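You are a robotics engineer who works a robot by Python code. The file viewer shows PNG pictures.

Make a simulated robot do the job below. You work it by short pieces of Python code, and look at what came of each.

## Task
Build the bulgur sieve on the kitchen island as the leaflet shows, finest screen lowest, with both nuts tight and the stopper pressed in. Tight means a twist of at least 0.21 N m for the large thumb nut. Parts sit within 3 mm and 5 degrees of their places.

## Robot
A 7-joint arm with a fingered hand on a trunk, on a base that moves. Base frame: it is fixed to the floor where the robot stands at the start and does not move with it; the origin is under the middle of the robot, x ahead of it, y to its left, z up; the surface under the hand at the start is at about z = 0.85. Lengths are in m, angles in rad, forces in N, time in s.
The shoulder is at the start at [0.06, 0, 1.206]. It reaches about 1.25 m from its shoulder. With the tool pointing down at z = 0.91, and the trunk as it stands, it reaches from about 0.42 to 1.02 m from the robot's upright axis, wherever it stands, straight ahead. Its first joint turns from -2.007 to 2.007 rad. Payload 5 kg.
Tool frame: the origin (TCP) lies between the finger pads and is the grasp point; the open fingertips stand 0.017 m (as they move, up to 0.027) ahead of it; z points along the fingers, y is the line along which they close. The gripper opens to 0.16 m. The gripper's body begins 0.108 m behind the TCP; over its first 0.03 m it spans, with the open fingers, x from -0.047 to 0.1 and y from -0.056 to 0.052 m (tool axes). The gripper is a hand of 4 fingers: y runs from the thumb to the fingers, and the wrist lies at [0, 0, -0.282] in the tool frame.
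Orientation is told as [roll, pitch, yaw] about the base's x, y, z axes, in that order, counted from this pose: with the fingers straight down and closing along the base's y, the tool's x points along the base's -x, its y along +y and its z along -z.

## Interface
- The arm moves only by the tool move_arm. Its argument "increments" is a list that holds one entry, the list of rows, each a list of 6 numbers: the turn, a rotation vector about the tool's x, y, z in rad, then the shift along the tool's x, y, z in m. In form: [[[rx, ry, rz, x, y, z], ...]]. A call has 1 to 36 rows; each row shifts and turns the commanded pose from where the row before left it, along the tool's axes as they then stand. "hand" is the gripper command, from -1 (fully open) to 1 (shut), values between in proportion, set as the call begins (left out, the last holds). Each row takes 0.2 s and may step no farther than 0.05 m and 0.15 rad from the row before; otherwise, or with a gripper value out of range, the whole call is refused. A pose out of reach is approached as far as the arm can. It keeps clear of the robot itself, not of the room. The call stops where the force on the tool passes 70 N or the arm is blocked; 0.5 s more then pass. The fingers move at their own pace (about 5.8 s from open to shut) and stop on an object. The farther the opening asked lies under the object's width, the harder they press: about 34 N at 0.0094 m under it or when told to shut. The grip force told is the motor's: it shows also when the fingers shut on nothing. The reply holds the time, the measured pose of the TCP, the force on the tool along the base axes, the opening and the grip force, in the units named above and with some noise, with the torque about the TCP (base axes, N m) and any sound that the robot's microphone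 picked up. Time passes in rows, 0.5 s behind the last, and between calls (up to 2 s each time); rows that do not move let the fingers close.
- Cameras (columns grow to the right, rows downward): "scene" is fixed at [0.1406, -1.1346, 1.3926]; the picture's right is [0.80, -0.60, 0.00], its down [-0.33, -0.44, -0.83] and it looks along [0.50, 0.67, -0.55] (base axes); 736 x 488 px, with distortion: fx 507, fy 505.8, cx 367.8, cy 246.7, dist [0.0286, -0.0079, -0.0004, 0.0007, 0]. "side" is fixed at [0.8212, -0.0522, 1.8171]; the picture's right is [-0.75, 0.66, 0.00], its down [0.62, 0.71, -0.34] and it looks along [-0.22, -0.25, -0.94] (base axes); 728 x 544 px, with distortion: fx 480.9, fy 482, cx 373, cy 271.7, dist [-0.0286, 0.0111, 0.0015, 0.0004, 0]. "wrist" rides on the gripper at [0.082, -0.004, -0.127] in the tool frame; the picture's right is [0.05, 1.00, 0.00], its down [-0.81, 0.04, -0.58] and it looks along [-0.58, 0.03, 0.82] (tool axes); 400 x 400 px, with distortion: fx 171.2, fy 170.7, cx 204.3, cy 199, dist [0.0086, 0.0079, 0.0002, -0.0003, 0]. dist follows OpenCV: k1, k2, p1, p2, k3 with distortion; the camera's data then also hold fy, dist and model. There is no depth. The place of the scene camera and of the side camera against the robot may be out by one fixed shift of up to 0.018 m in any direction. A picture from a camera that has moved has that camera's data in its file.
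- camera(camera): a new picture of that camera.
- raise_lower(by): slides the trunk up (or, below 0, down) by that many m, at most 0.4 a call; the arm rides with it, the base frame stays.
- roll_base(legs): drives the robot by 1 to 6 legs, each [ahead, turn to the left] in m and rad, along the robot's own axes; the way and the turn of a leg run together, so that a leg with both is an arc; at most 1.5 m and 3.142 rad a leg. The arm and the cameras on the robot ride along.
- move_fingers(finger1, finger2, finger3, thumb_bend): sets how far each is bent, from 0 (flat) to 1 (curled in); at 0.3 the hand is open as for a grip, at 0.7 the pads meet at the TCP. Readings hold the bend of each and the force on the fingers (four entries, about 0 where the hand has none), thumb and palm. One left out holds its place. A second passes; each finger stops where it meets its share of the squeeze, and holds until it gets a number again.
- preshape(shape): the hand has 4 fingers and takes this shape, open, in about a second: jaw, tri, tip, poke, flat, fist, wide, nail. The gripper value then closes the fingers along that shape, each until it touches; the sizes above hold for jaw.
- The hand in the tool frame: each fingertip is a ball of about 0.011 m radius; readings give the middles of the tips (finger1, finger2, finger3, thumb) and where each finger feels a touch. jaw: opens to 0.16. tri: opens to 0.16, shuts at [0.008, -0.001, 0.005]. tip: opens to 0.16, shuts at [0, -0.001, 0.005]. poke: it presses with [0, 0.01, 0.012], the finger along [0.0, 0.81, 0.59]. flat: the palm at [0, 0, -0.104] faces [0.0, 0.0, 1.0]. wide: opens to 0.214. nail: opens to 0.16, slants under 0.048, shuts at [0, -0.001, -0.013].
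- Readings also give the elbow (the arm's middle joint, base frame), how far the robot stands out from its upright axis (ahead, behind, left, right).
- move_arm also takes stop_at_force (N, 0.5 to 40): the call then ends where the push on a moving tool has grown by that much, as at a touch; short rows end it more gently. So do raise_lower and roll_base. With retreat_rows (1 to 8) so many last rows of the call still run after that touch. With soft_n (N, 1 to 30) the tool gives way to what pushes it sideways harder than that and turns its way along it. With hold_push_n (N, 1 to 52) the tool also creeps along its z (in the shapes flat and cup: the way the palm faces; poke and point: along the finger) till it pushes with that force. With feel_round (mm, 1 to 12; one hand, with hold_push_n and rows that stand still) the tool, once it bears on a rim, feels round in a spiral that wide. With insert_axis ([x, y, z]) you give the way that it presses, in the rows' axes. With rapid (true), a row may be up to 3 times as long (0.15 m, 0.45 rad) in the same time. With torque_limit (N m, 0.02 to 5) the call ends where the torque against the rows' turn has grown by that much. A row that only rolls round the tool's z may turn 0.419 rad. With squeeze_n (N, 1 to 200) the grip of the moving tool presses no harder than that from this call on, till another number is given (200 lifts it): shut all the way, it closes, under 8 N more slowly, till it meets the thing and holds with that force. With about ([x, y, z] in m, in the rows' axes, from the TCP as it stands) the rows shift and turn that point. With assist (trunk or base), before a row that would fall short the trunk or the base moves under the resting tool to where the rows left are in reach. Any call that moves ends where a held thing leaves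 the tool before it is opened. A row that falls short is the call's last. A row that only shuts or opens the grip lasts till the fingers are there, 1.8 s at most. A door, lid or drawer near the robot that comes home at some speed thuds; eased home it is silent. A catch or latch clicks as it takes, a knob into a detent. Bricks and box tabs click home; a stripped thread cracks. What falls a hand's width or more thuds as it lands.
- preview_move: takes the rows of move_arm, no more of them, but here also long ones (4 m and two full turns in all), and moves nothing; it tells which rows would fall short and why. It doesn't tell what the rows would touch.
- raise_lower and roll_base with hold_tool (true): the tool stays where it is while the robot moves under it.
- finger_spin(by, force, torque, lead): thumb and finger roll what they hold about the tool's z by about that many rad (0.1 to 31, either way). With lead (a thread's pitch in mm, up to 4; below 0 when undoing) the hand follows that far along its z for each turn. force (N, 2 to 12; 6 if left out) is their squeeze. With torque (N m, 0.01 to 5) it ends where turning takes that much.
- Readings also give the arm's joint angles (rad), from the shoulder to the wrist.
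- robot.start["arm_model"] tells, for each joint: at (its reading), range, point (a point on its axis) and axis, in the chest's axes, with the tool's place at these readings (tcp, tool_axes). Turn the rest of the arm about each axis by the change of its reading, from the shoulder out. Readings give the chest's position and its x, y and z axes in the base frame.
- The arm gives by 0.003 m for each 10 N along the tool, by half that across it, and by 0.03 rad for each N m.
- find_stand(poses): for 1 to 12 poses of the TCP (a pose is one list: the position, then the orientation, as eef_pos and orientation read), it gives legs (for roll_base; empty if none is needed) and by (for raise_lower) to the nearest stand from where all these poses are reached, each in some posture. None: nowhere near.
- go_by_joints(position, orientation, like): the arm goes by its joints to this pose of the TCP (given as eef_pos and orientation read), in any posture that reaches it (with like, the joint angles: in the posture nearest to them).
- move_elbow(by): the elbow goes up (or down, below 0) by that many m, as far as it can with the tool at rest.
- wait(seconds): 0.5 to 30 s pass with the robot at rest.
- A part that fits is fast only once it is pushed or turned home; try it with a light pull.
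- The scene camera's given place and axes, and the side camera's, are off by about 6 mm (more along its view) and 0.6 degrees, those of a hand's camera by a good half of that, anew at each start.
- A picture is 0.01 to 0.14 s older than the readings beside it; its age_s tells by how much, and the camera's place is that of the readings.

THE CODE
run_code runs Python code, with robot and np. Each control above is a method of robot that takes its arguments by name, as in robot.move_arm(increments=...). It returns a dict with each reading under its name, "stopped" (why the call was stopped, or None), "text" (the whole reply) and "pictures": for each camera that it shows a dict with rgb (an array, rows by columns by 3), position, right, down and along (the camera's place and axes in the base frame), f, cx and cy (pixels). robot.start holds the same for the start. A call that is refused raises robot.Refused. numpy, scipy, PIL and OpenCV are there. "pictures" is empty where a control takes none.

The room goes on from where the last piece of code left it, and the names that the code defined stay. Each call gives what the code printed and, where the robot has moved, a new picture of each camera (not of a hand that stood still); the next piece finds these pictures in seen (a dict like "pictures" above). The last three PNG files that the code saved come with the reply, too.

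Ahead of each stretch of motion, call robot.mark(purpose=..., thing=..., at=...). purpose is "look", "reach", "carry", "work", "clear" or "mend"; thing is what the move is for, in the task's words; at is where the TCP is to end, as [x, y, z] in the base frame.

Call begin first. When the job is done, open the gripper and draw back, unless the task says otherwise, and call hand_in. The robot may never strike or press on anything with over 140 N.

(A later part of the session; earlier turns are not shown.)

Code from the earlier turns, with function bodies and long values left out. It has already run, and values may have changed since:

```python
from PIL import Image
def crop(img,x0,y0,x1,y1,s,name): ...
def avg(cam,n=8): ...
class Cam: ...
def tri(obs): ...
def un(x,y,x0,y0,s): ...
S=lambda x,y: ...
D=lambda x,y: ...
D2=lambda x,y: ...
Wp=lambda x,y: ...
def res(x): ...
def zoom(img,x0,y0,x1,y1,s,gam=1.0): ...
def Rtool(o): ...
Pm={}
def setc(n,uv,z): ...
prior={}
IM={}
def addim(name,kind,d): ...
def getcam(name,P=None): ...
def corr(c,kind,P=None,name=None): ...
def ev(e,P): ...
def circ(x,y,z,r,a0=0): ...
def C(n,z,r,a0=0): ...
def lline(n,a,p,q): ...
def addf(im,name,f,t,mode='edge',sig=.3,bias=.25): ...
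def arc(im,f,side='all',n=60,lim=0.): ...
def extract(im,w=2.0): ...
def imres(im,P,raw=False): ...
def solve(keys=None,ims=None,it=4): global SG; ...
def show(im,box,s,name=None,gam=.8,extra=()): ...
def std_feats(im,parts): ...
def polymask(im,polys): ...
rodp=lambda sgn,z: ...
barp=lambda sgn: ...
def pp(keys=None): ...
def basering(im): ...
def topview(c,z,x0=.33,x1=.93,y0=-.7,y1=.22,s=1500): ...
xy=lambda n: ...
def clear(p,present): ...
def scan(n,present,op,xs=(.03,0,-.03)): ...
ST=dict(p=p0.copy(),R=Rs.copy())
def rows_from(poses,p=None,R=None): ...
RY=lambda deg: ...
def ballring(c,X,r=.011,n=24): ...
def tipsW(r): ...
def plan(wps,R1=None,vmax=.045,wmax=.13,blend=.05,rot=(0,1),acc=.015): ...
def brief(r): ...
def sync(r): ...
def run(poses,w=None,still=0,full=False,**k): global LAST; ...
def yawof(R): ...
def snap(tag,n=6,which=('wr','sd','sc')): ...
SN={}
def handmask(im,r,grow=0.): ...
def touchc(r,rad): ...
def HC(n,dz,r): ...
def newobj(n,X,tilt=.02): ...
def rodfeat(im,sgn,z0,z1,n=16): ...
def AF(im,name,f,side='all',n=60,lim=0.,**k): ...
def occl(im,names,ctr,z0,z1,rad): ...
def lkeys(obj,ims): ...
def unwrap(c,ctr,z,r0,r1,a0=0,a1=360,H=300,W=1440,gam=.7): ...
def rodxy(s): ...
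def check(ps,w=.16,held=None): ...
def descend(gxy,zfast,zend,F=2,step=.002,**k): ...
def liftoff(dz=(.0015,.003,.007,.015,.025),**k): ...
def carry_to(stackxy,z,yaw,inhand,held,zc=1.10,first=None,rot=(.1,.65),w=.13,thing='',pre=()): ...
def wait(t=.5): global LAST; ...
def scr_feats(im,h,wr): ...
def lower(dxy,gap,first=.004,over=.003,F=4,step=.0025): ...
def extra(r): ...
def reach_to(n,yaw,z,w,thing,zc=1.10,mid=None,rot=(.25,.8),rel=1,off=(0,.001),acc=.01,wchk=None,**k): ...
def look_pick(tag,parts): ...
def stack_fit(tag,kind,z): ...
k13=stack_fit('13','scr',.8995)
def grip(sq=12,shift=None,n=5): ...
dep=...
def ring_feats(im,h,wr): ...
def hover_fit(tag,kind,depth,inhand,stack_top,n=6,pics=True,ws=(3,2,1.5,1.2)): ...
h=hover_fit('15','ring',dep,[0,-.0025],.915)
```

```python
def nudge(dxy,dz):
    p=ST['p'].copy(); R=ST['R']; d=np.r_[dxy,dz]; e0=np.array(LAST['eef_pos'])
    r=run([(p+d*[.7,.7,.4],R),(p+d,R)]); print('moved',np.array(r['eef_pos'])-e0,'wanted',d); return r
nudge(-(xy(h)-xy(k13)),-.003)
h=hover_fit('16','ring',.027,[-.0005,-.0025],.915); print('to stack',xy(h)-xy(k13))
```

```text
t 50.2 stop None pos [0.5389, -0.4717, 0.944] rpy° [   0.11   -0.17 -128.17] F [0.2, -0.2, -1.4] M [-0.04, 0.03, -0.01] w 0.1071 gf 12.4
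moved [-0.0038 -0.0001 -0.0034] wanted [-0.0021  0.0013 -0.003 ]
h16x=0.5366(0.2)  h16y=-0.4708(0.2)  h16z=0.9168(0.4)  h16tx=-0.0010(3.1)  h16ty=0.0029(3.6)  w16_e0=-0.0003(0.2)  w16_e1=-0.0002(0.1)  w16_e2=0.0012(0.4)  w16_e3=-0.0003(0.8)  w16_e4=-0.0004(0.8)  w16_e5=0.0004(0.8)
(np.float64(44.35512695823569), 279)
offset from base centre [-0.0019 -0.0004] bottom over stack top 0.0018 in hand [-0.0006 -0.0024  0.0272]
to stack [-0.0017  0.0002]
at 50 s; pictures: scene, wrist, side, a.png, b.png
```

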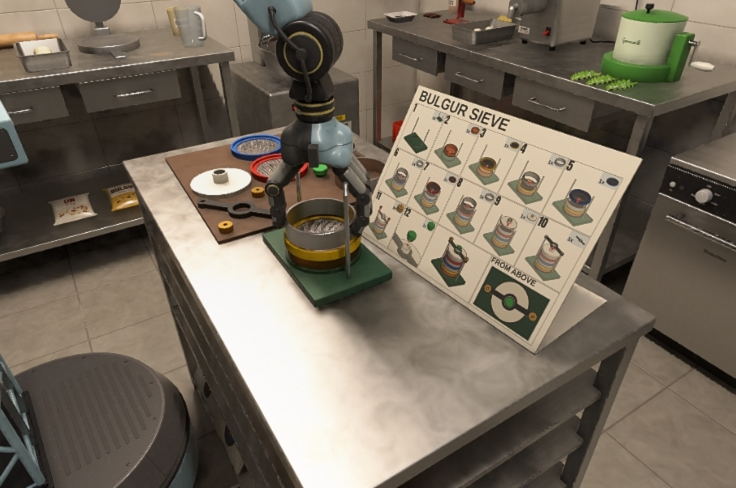

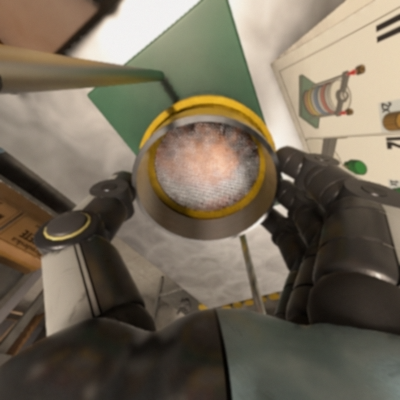

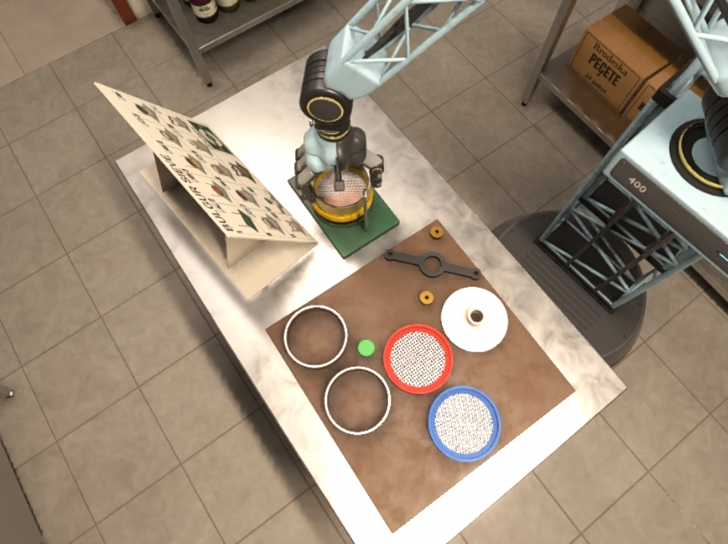

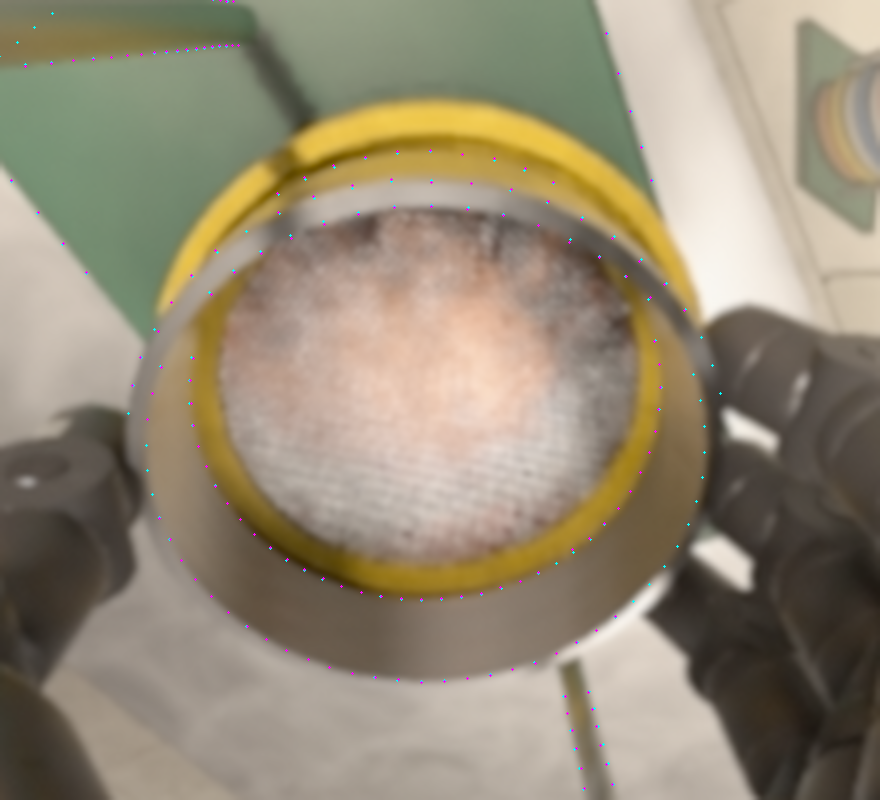

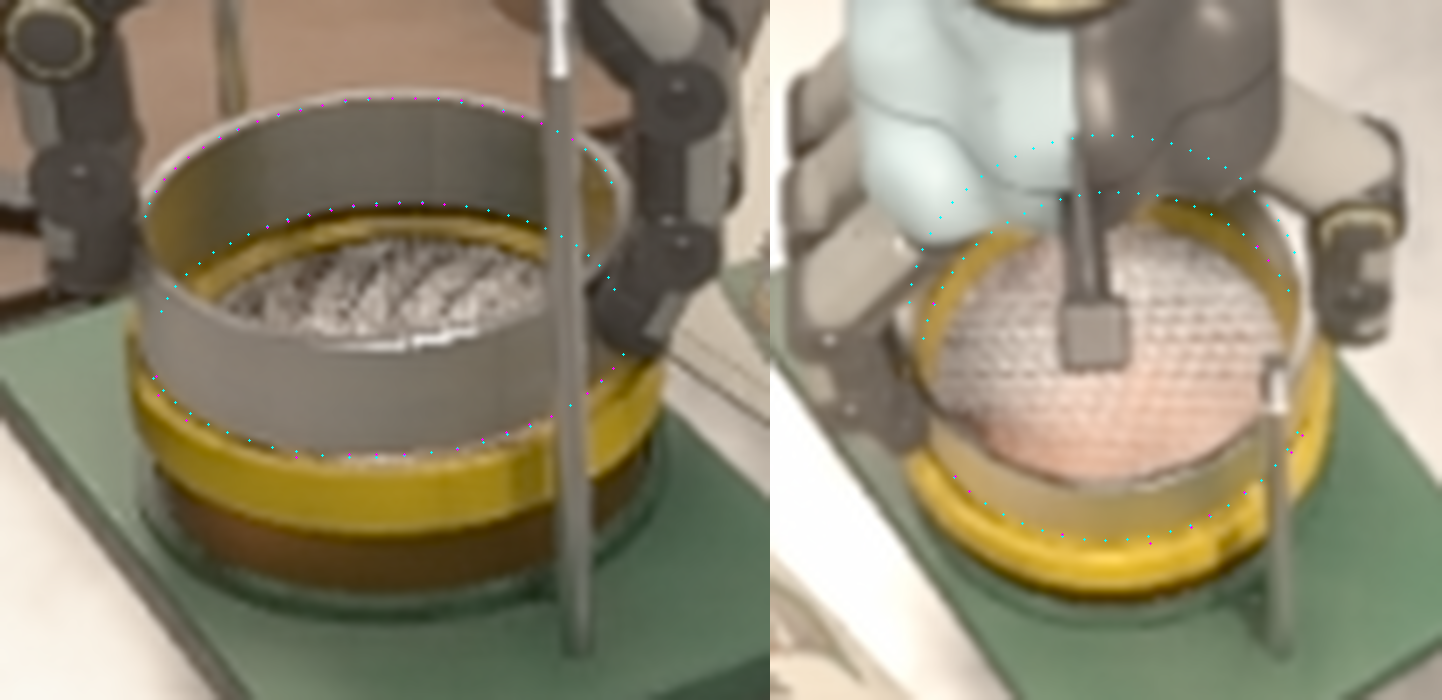

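```python
for t in('15','16'): print(SN[t]['r']['joint angles'],SN[t]['r']['chest position'],np.array(SN[t]['r']['eef_pos'])-SN[t]['cmd'][0])
r,d=lower([.0012,-.0001],.0063,first=.001,over=.004,F=5,step=.002)
h=hover_fit('17','ring',.027,[-.0005,-.0025],.915); print('to stack',xy(h)-xy(k13)); print(LAST['joint angles'])
```

```text
[0.742, 0.696, -0.044, 1.772, 0.042, 0.674, -0.145] [0.001, 0.0005, 1.2068] [ 0.0035  0.0001 -0.0012]
[0.744, 0.695, -0.044, 1.782, 0.044, 0.663, -0.147] [0.001, 0.0004, 1.2068] [ 0.0018 -0.0013 -0.0016]
t 52.4 stop stopped in row 7: the force on the tool changed by as much as was asked; the commanded pose now lies on the row's line, as far along as the tool got pos [0.5389, -0.4722, 0.9363] rpy° [   0.11   -0.17 -128.17] F [-0.5, 0.5, 1.1] M [0.02, -0.02, -0.02] w 0.107 gf 11.8
moved [ 0.     -0.0005 -0.0077] wanted [ 0.0012 -0.0001 -0.0063]
    finger forces: [4.9, 3.8, 4.6, 0.0, 13.9, 0.0]
    touch: [[0.0258, 0.0533, 0.0054], [0.001, 0.0591, 0.0068], [-0.0271, 0.0528, 0.006], [-0.0011, -0.0637, -0.0018]]
    stopped in row 7: the force on the tool changed by as much as was asked; the commanded pose now lies on the row's line, as far along as the tool got
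h17x=0.5370(0.2)  h17y=-0.4714(0.2)  h17z=0.9093(0.4)  h17tx=0.0002(3.1)  h17ty=-0.0016(3.6)  w17_e0=-0.0002(0.2)  w17_e1=-0.0002(0.1)  w17_e2=0.0002(0.3)  w17_e3=-0.0010(0.8)  w17_e4=0.0007(0.8)  w17_e5=0.0009(0.8)
(np.float64(46.03131982448977), 286)
offset from base centre [-0.0015 -0.0009] bottom over stack top -0.0057 in hand [-0.0004 -0.002   0.027 ]
to stack [-0.0012 -0.0004]
[0.745, 0.709, -0.044, 1.78, 0.044, 0.653, -0.148]
at 52 s; pictures: scene, wrist, side, a.png, b.png
```

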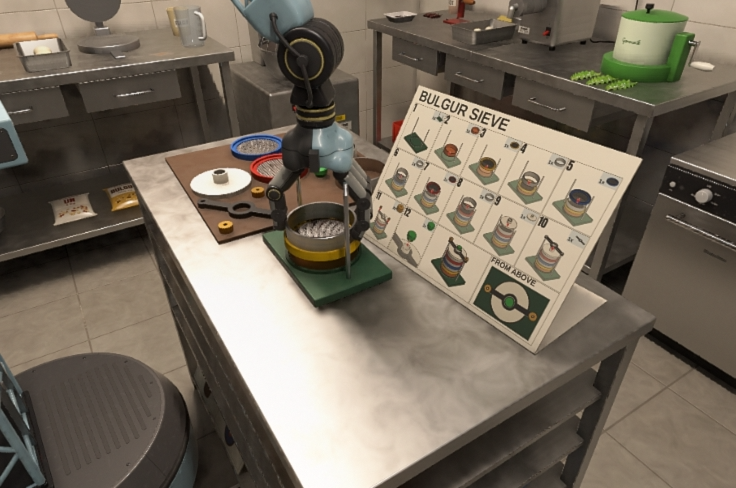

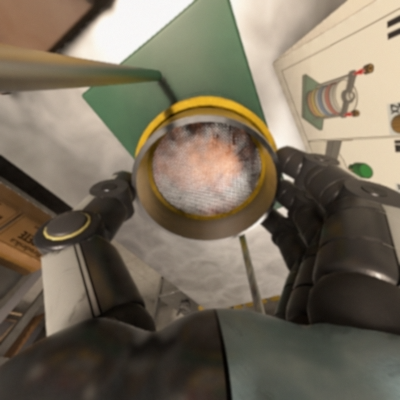

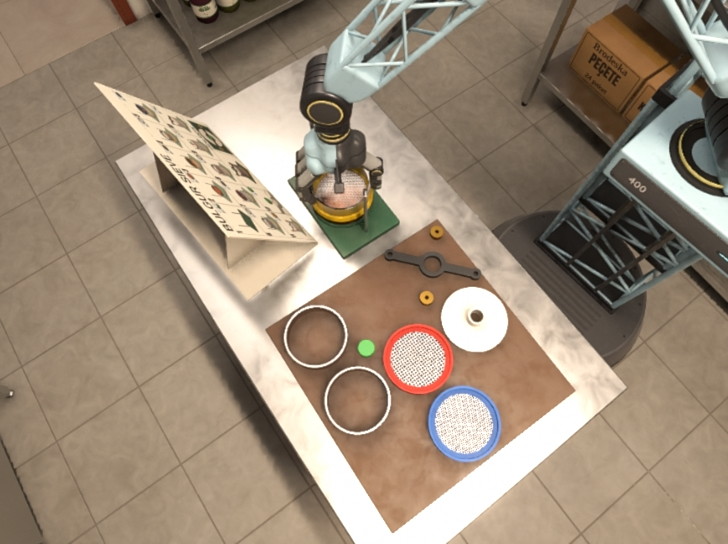

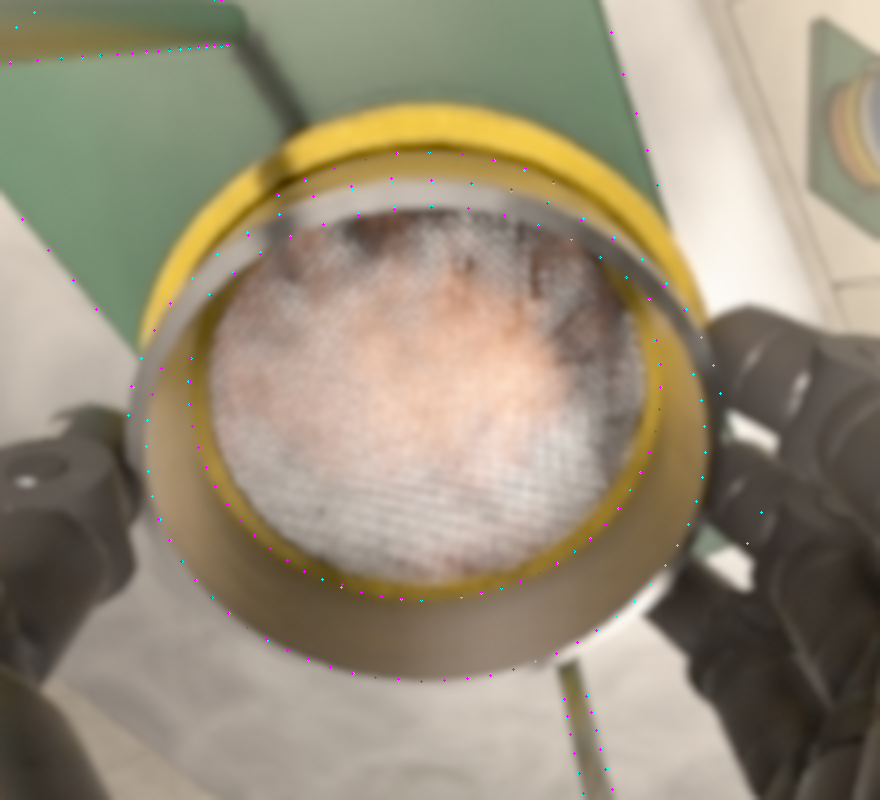

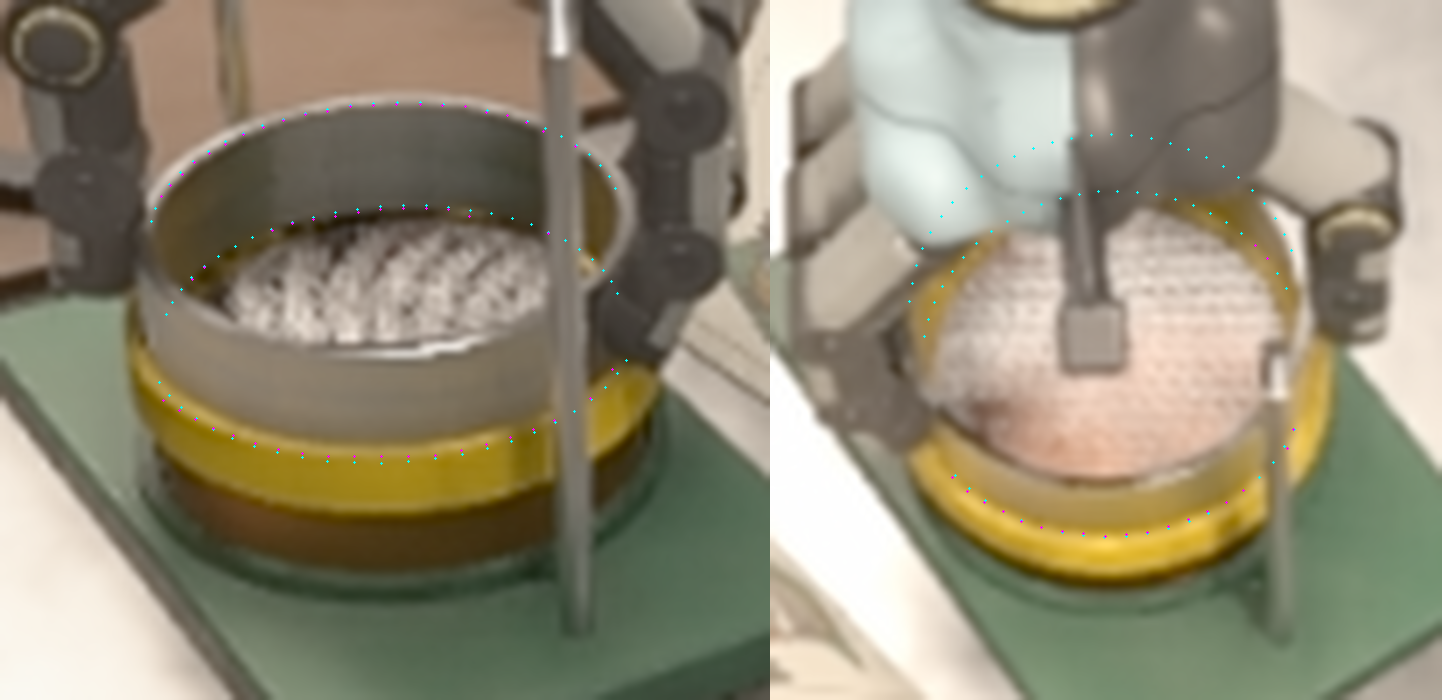

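```python
ST['p'][:2]+=[.001,0]
r=reach_to('blu',-124,.882,.151,'middle (blue) screen',mid=[(.59,-.25,1.10)],off=(0,.0015))
s18=snap('18'); look_pick('18',['blu','red','lid']); k18=stack_fit('18','ring',.9093)
```

```text
rows 23 clear rods (np.float64(0.021), 0) leaflet (np.float64(0.041), 0)
t 58.8 stop None pos [0.6711, 0.0409, 0.8819] rpy° [  -0.4     0.06 -124.16] F [-0.8, 0.5, 1.5] M [0.08, 0.06, 0.04] w 0.1502 gf 0.0
    finger forces: [0.1, 0.1, 0.0, 0.0, 1.2, 0.1]
    touch: [-, -, -, [-0.0001, -0.0779, 0.0061]]
err [-0.0008  0.0013 -0.0001]
w18_e0=0.0006(0.3)  w18_e1=-0.0010(0.2)  w18_e2=0.0004(0.3)  w18_e3=-0.0006(0.9)  w18_e4=0.0000(0.9)  w18_e5=0.0012(0.8)
k18x=0.5368(0.4)  k18y=-0.4716(0.4)  k18z=0.9103(0.3)  k18tx=-0.0104(8.8)  k18ty=-0.0108(9.2)
(np.float64(9.0226835936192), 102) stack part offset [-0.0017 -0.0012]
at 59 s; pictures: scene, wrist, side, a.png, b.png
```

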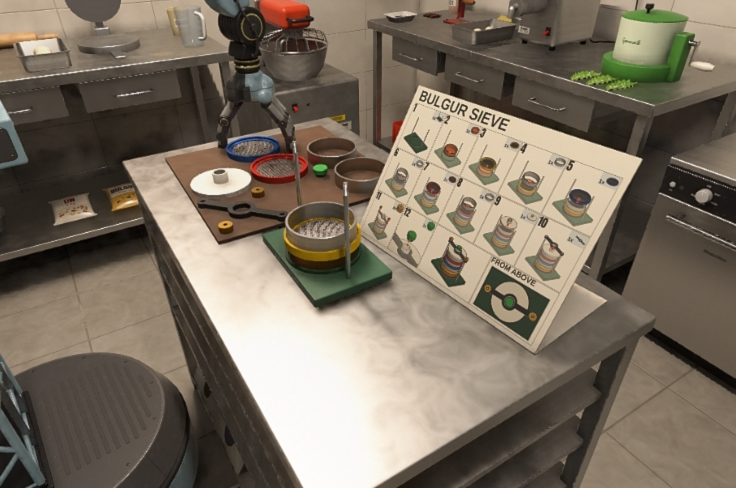

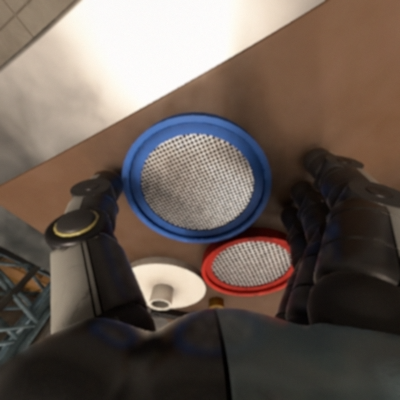

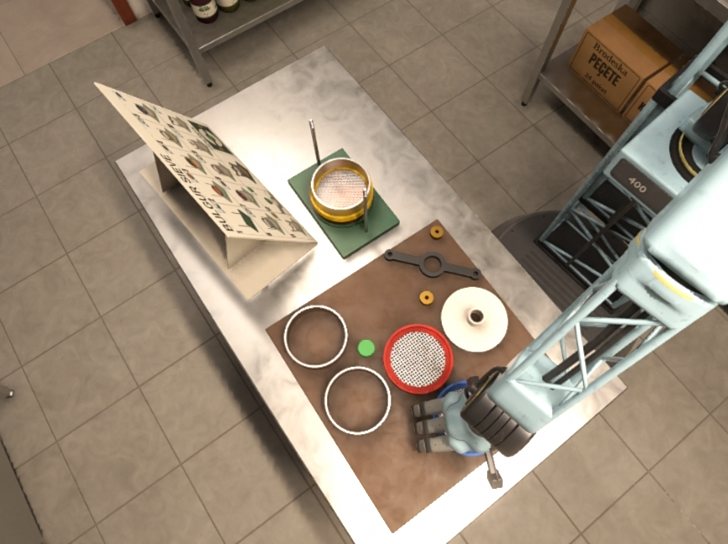

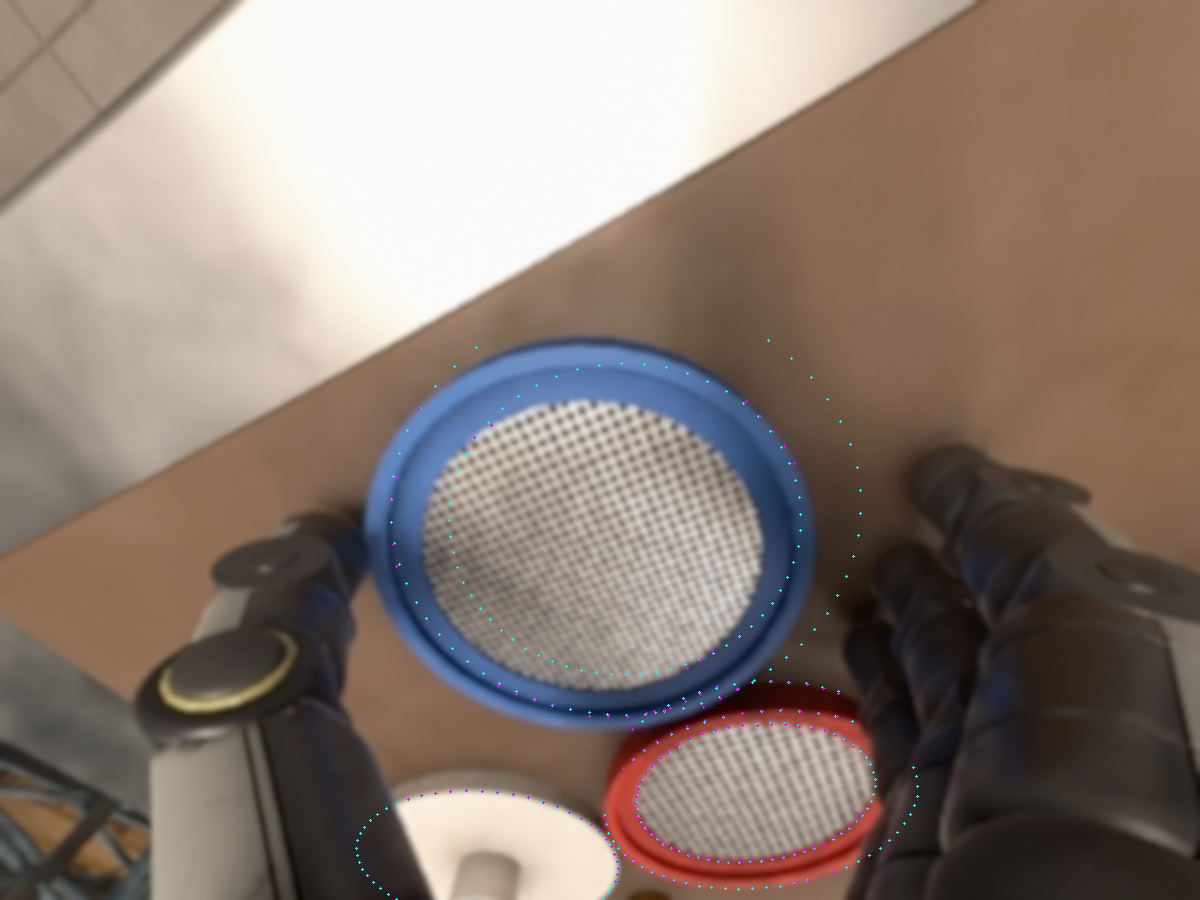

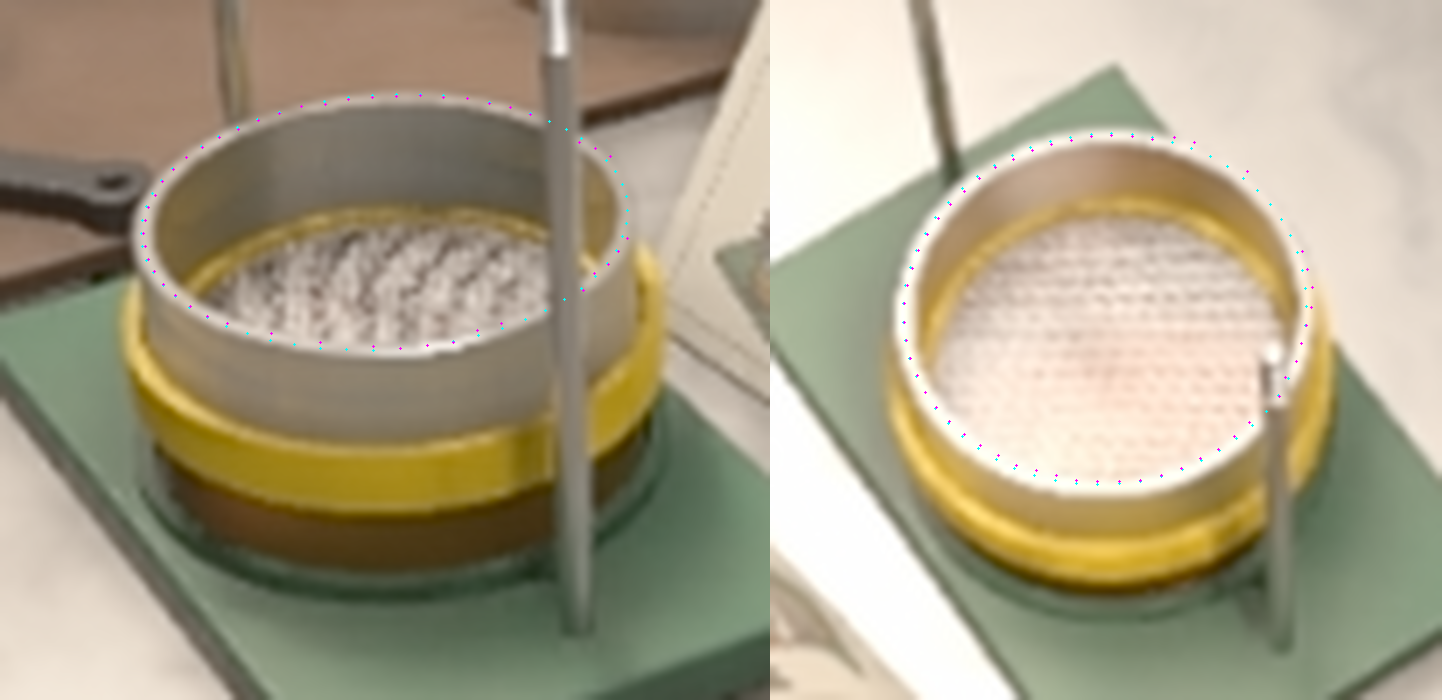

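```python
print(LAST['text'])
old=xy('blu').copy(); X=getcam('w18').onz([(594/3,545/3+3)],Pm['zm']+.009)[0]; print(X)
IM['w18']['feats']=[F for F in IM['w18']['feats'] if not F['name'].startswith('blu')]
newobj('bl2',np.r_[X[:2],Pm['zm']]); AF('w18','hT',HC('bl2','scr_h','scr_r'),'far',lim=.02,mode='chroma'); AF('w18','hM',HC('bl2','ledge_h','mesh_r'),mode='chroma')
for w in(6,4,2,1.5): extract('w18',w); solve(lkeys(['bl2'],['w18']),['w18'],it=2)
pp(lkeys(['bl2'],['w18'])); print(xy('bl2')-old); show('w18',(60,80,340,310),4,'a.png')
Image.fromarray(np.hstack([zoom(SN[t]['sc']['rgb'],215,120,345,190,6) for t in('17','18')])).save('b.png')
```

```text
clock: 58.8
eef_pos: [0.6711, 0.0409, 0.8819]
orientation: [-0.007, 0.001, -2.167]
force: [-0.8, 0.5, 1.5]
moment: [0.08, 0.06, 0.04]
grip_width: 0.1502
grasp_force: 0.0
shape: jaw
bend: [0.32, 0.32, 0.32, 0.33]
finger forces: [0.1, 0.1, 0.0, 0.0, 1.2, 0.1]
fingertips: [[0.0301, 0.086, 0.0057], [0.0005, 0.0856, 0.0058], [-0.0304, 0.0861, 0.0059], [0.0006, -0.0893, 0.0036]]
touch: [-, -, -, [-0.0001, -0.0779, 0.0061]]
joint angles: [-0.033, 0.723, 0.04, 1.939, -0.049, 0.487, 0.705]
elbow: [0.4206, 0.013, 1.5523]
joints allow a turn about the tool's z of: [3.316, -4.538]
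trunk travel left (down, up): [-0.561, 0.429]
robot x, y, heading: [0.0006, -0.0003, 0.002]
stands out: [0.777, 0.31, 0.35, 0.35]
chest position: [0.0009, 0.0008, 1.207]
chest axes: [[1.0, 0.0001, -0.0001], [-0.0001, 1.0, -0.0001], [0.0001, 0.0001, 1.0]]
[0.6619 0.0434 0.8688]
bl2x=0.6574(0.3)  bl2y=0.0380(0.5)  bl2z=0.8591(0.6)  bl2tx=0.0011(4.9)  bl2ty=0.0077(5.5)  w18_e0=0.0010(0.4)  w18_e1=-0.0009(0.5)  w18_e2=0.0008(0.5)  w18_e3=-0.0001(0.9)  w18_e4=-0.0000(0.9)  w18_e5=0.0005(0.9)
[-0.0132 -0.0024]
at 59 s; pictures: a.png, b.png
```

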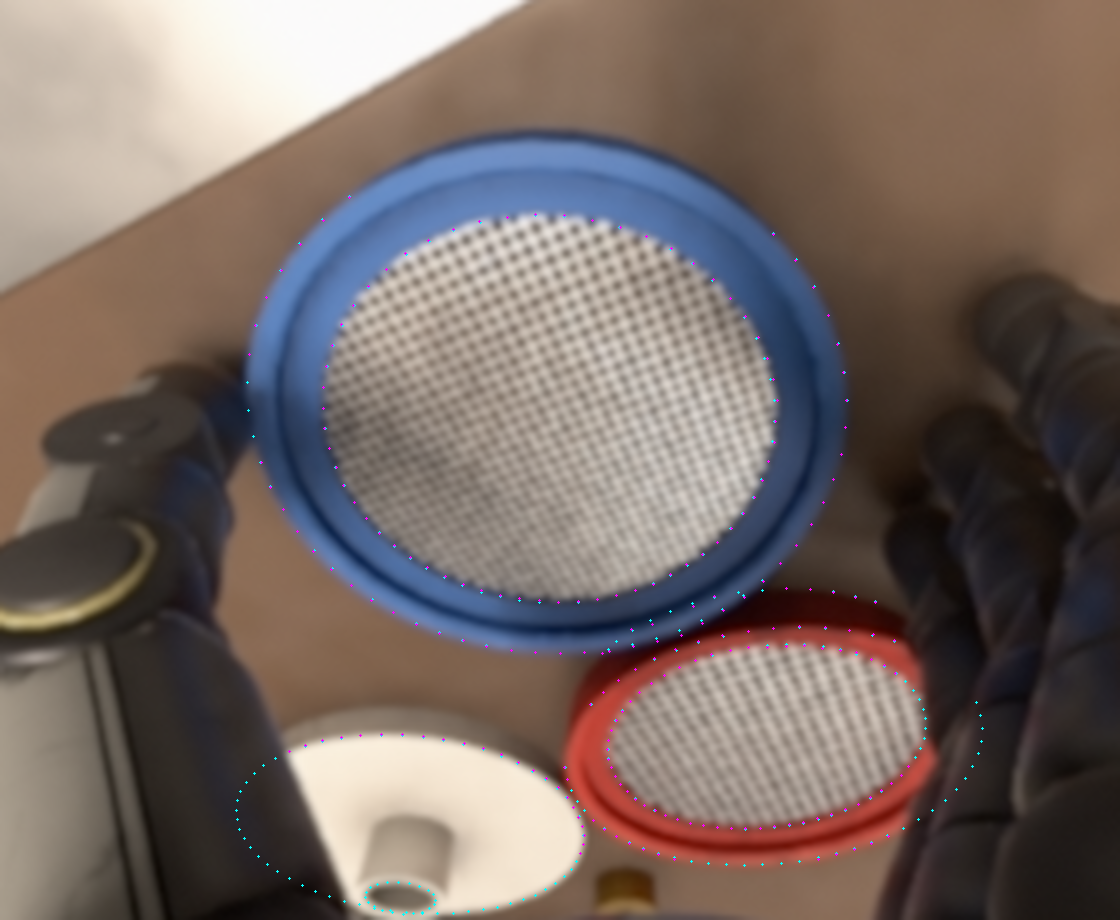

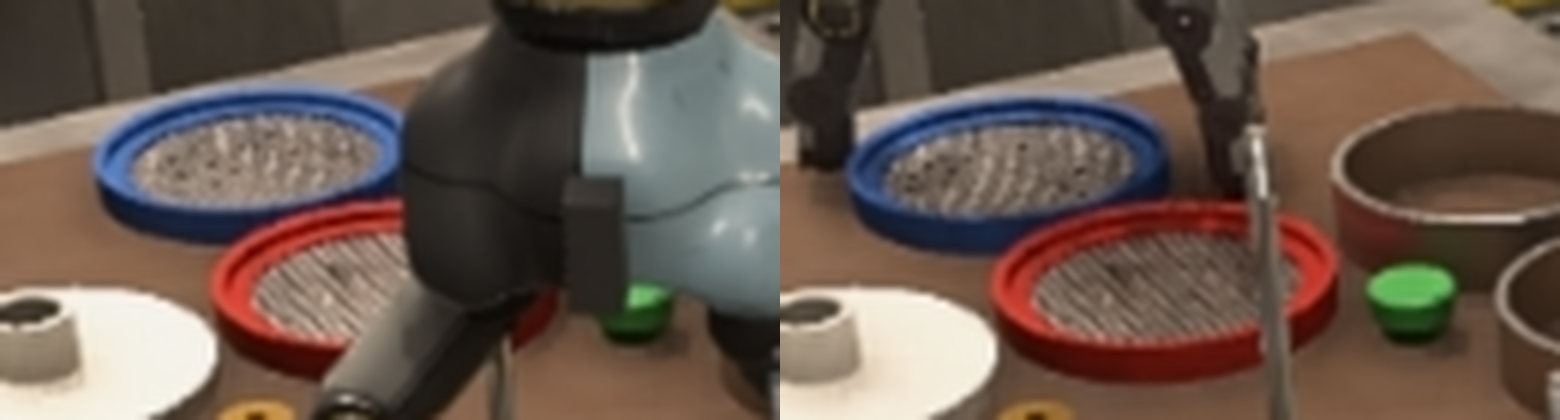

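```python
robot.mark(purpose='mend',thing='middle (blue) screen',at=[.6586,.0372,.8785])
p=ST['p'].copy(); d=np.array([-.013,-.003,-.0032])
r=run([(p+d*[.35,.35,0],ST['R']),(p+d*[.8,.8,.3],ST['R']),(p+d,ST['R'])]); extra(r)
```

```text
t 59.8 stop None pos [0.6587, 0.0375, 0.8807] rpy° [  -0.23    0.11 -124.22] F [-0.6, 0.0, -0.3] M [-0.02, 0.0, -0.04] w 0.1501 gf 0.1
    finger forces: [0.1, 0.1, 0.0, 0.1, 0.1, 0.0]
at 60 s; pictures: scene, wrist, side
```

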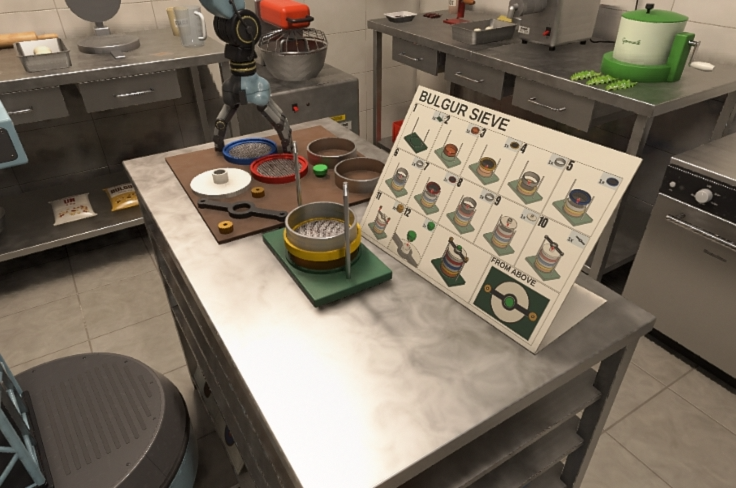

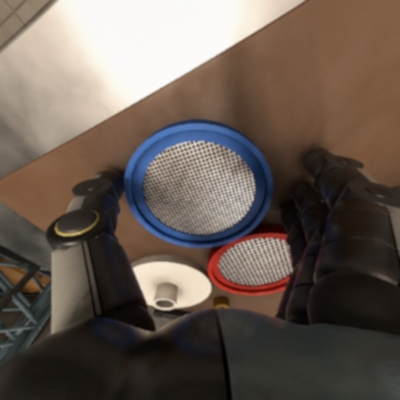

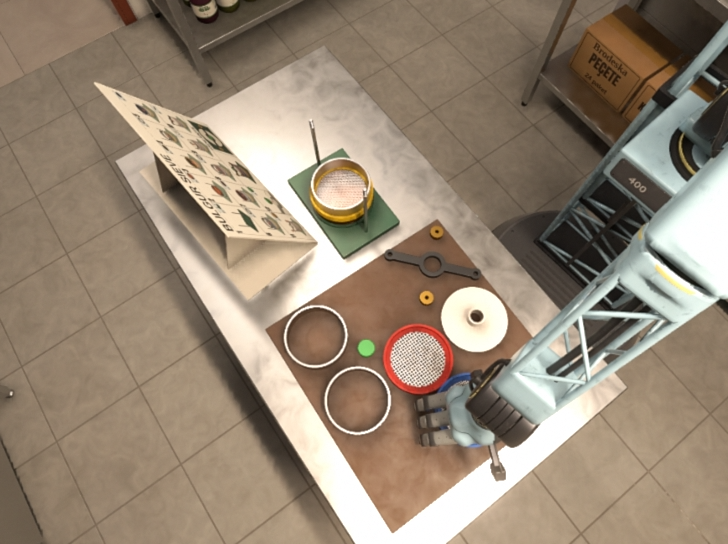

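```python
def mat_fit(tag,guess,others):
    s=snap(tag); im='w'+tag; addim(im,'wr',s['wr']); handmask(im,s['r']); std_feats(im,others)
    for j in range(3): prior[im+'_e%d'%j]=(0,.001)
    h='m'+tag; newobj(h,np.r_[guess,Pm['zm']],.05); AF(im,'hT',HC(h,'scr_h','scr_r'),'far',lim=.02,mode='chroma'); AF(im,'hM',HC(h,'ledge_h','mesh_r'),mode='chroma')
    for w in(7,4,2,1.5): extract(im,w); solve(lkeys([h],[im]),[im],it=2)
    pp(lkeys([h],[im])); print('in hand',Rtool(s['r']['orientation']).T@(np.r_[xy(h),Pm[h+'z']]-s['r']['eef_pos'])); return h,show(im,(60,80,340,310),3)
h,a=mat_fit('19',xy('bl2')+[-.014,-.005],['red','lid'])
wait(.5); extra(LAST)
h,b=mat_fit('20',xy(h),['red','lid'])
Image.fromarray(np.hstack([a,b])).save('a.png')
Image.fromarray(np.vstack([zoom(SN[t]['sc']['rgb'],205,125,325,175,10,.7) for t in('18','20')])).save('b.png')
```

```text
m19x=0.6444(0.4)  m19y=0.0298(0.6)  m19z=0.8592(0.6)  m19tx=0.0029(4.9)  m19ty=0.0071(5.4)  w19_e0=0.0015(0.4)  w19_e1=-0.0010(0.5)  w19_e2=-0.0006(0.5)  w19_e3=0.0001(0.9)  w19_e4=-0.0005(0.9)  w19_e5=0.0002(0.9)
in hand [-0.0144 -0.0074  0.0215]
t 60.3 stop None pos [0.6588, 0.0375, 0.8807] rpy° [  -0.23    0.   -124.22] F [-0.2, 0.3, -0.4] M [-0.01, -0.01, 0.01] w 0.1503 gf 0.1
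mean force [0.16, 0.16, -0.06]
    mean force: [0.16, 0.16, -0.06]
    finger forces: [0.0, 0.0, 0.0, 0.0, 0.0, 0.0]
m20x=0.6445(0.4)  m20y=0.0300(0.5)  m20z=0.8593(0.6)  m20tx=0.0021(4.9)  m20ty=0.0081(5.3)  w20_e0=0.0016(0.4)  w20_e1=-0.0009(0.5)  w20_e2=-0.0005(0.5)  w20_e3=0.0000(0.9)  w20_e4=-0.0006(0.9)  w20_e5=0.0002(0.9)
in hand [-0.0142 -0.0076  0.0214]
at 60 s; pictures: scene, wrist, side, a.png, b.png
```

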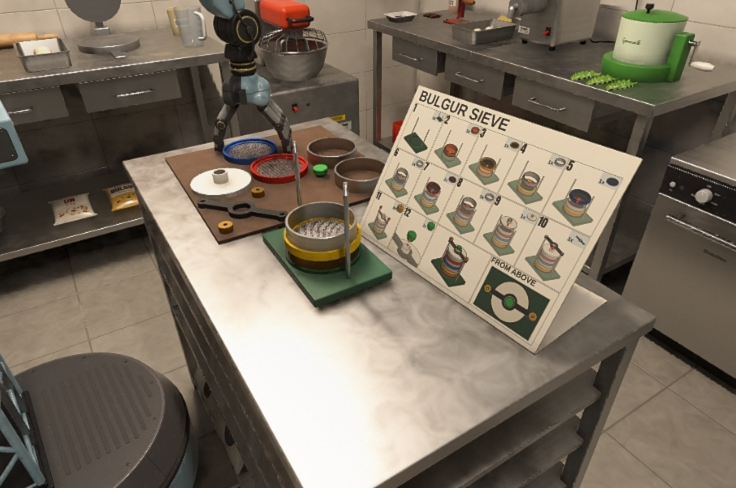

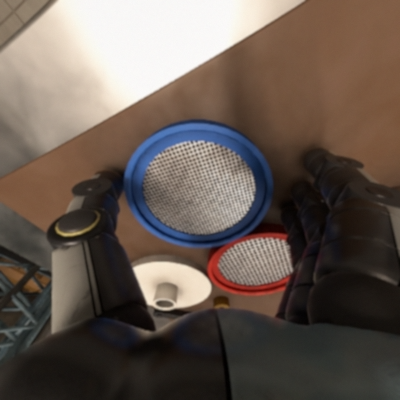

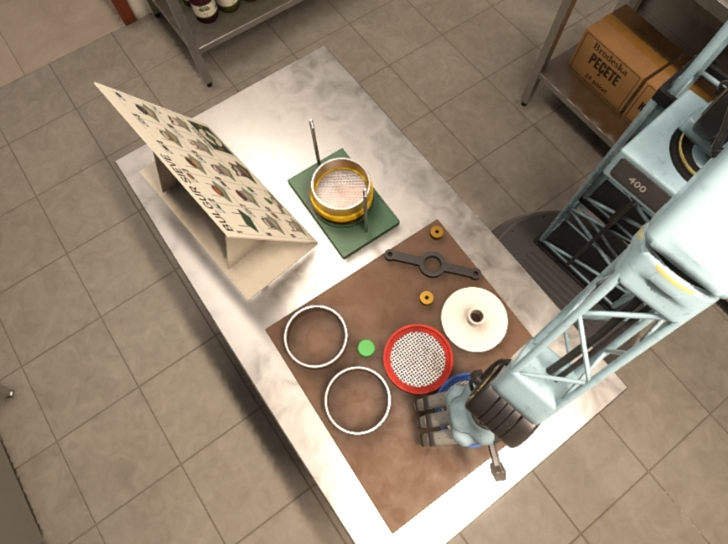

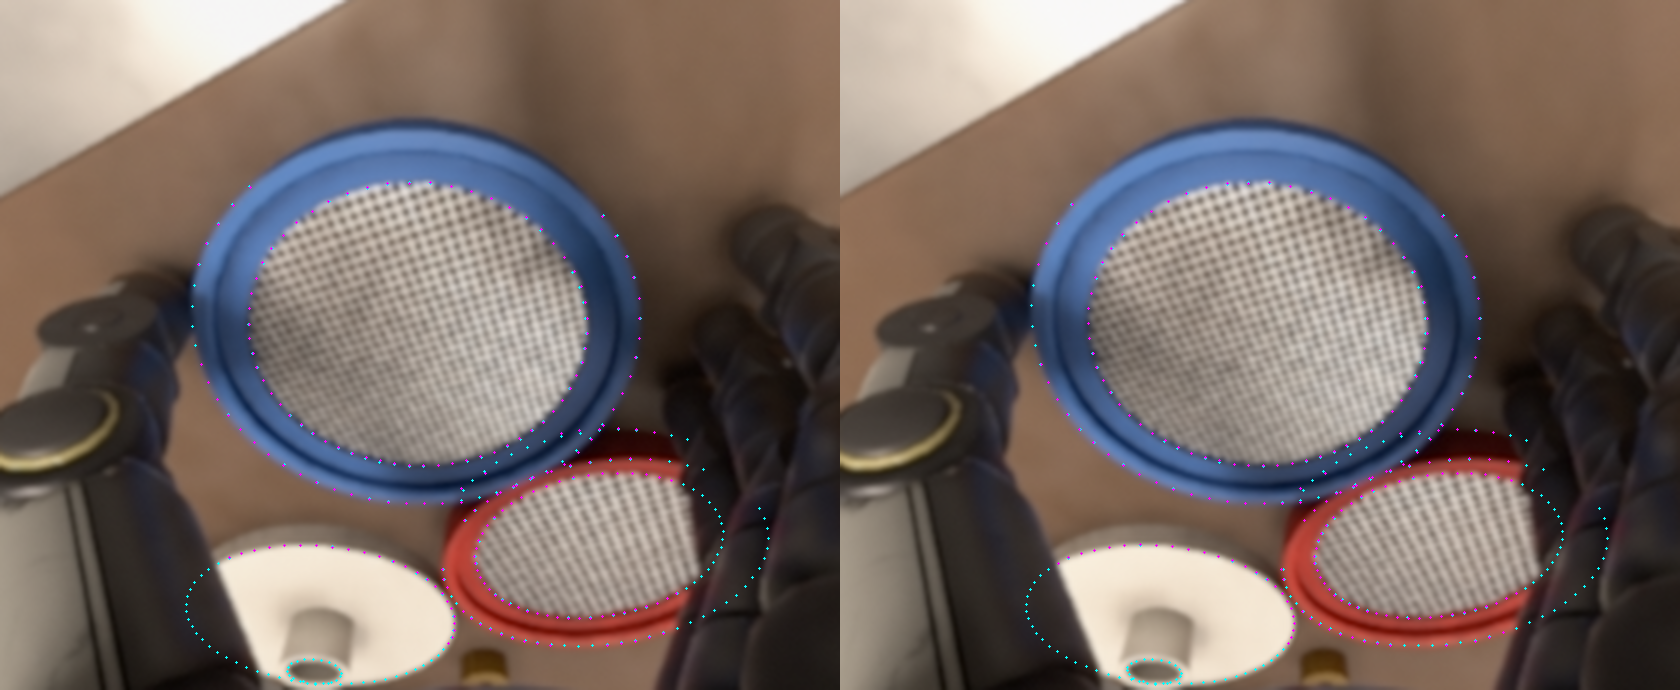

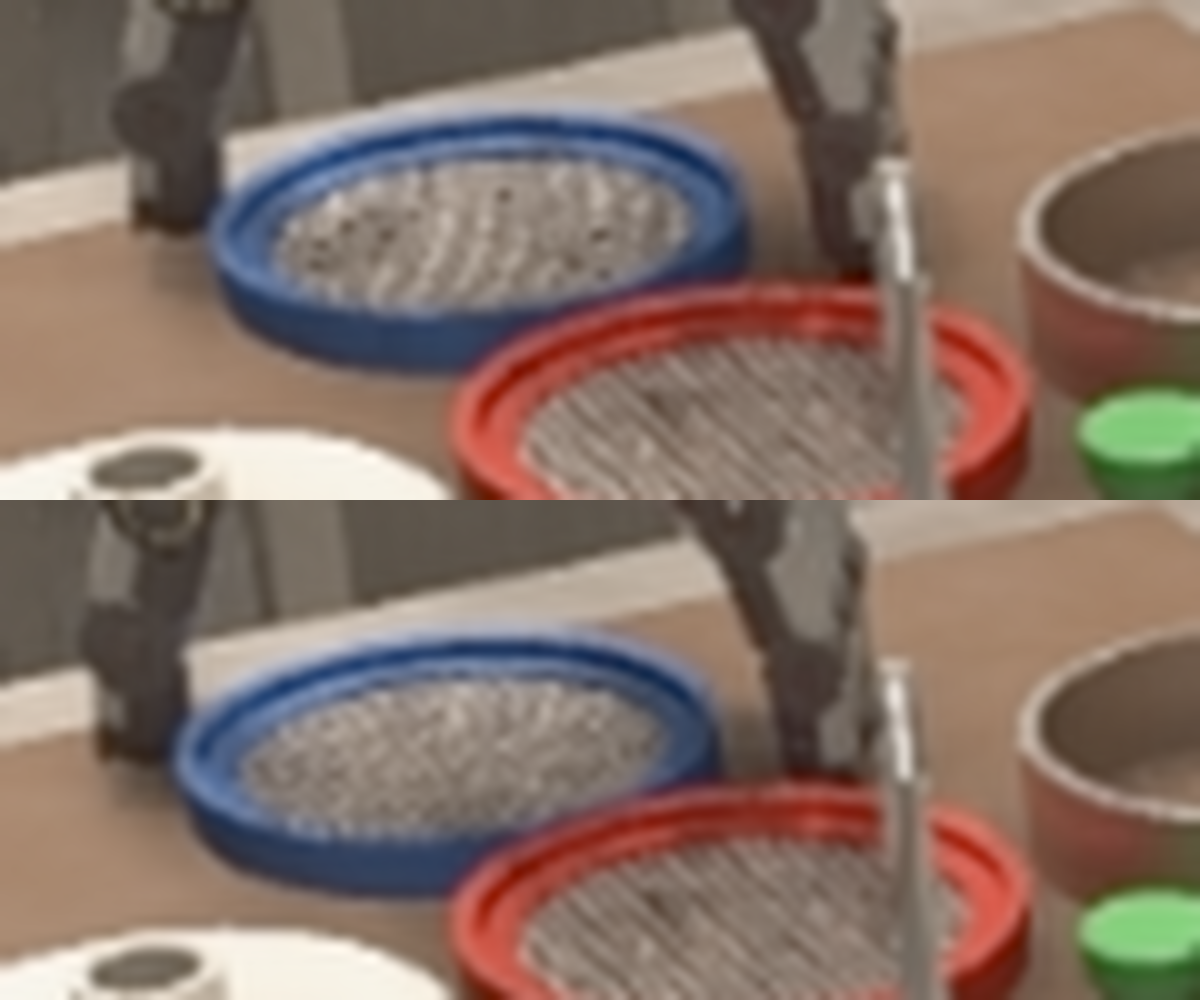

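```python
p=ST['p'].copy(); tgt=xy(h)+(RY(-112)@[0,.0015,0])[:2]; d=np.r_[tgt-(np.array(LAST['eef_pos'][:2])+[.001,-.0006]),-.0018]; print(d)
robot.mark(purpose='mend',thing='middle (blue) screen',at=[tgt[0],tgt[1],.8785])
r=run([(p+d*[.35,.2,0],RY(-120)),(p+d*[.8,.7,.3],RY(-114.5)),(p+d,RY(-112))]); extra(r)
h,a=mat_fit('21',xy(h),['red','lid']); Image.fromarray(a).save('a.png')
```

```text
[-0.0139 -0.0074 -0.0018]
t 61.3 stop None pos [0.6459, 0.0289, 0.879] rpy° [   0.17    0.17 -111.67] F [0.2, -0.3, 0.0] M [0.05, -0.05, 0.0] w 0.1503 gf 0.0
    finger forces: [0.0, 0.0, 0.1, 0.0, 0.0, 0.0]
m21x=0.6447(0.2)  m21y=0.0304(0.5)  m21z=0.8595(0.6)  m21tx=-0.0021(5.0)  m21ty=0.0062(5.5)  w21_e0=0.0010(0.3)  w21_e1=-0.0009(0.5)  w21_e2=-0.0007(0.4)  w21_e3=0.0003(0.9)  w21_e4=-0.0004(0.9)  w21_e5=0.0002(0.9)
in hand [ 0.0009 -0.0018  0.0195]
at 61 s; pictures: scene, wrist, side, a.png
```

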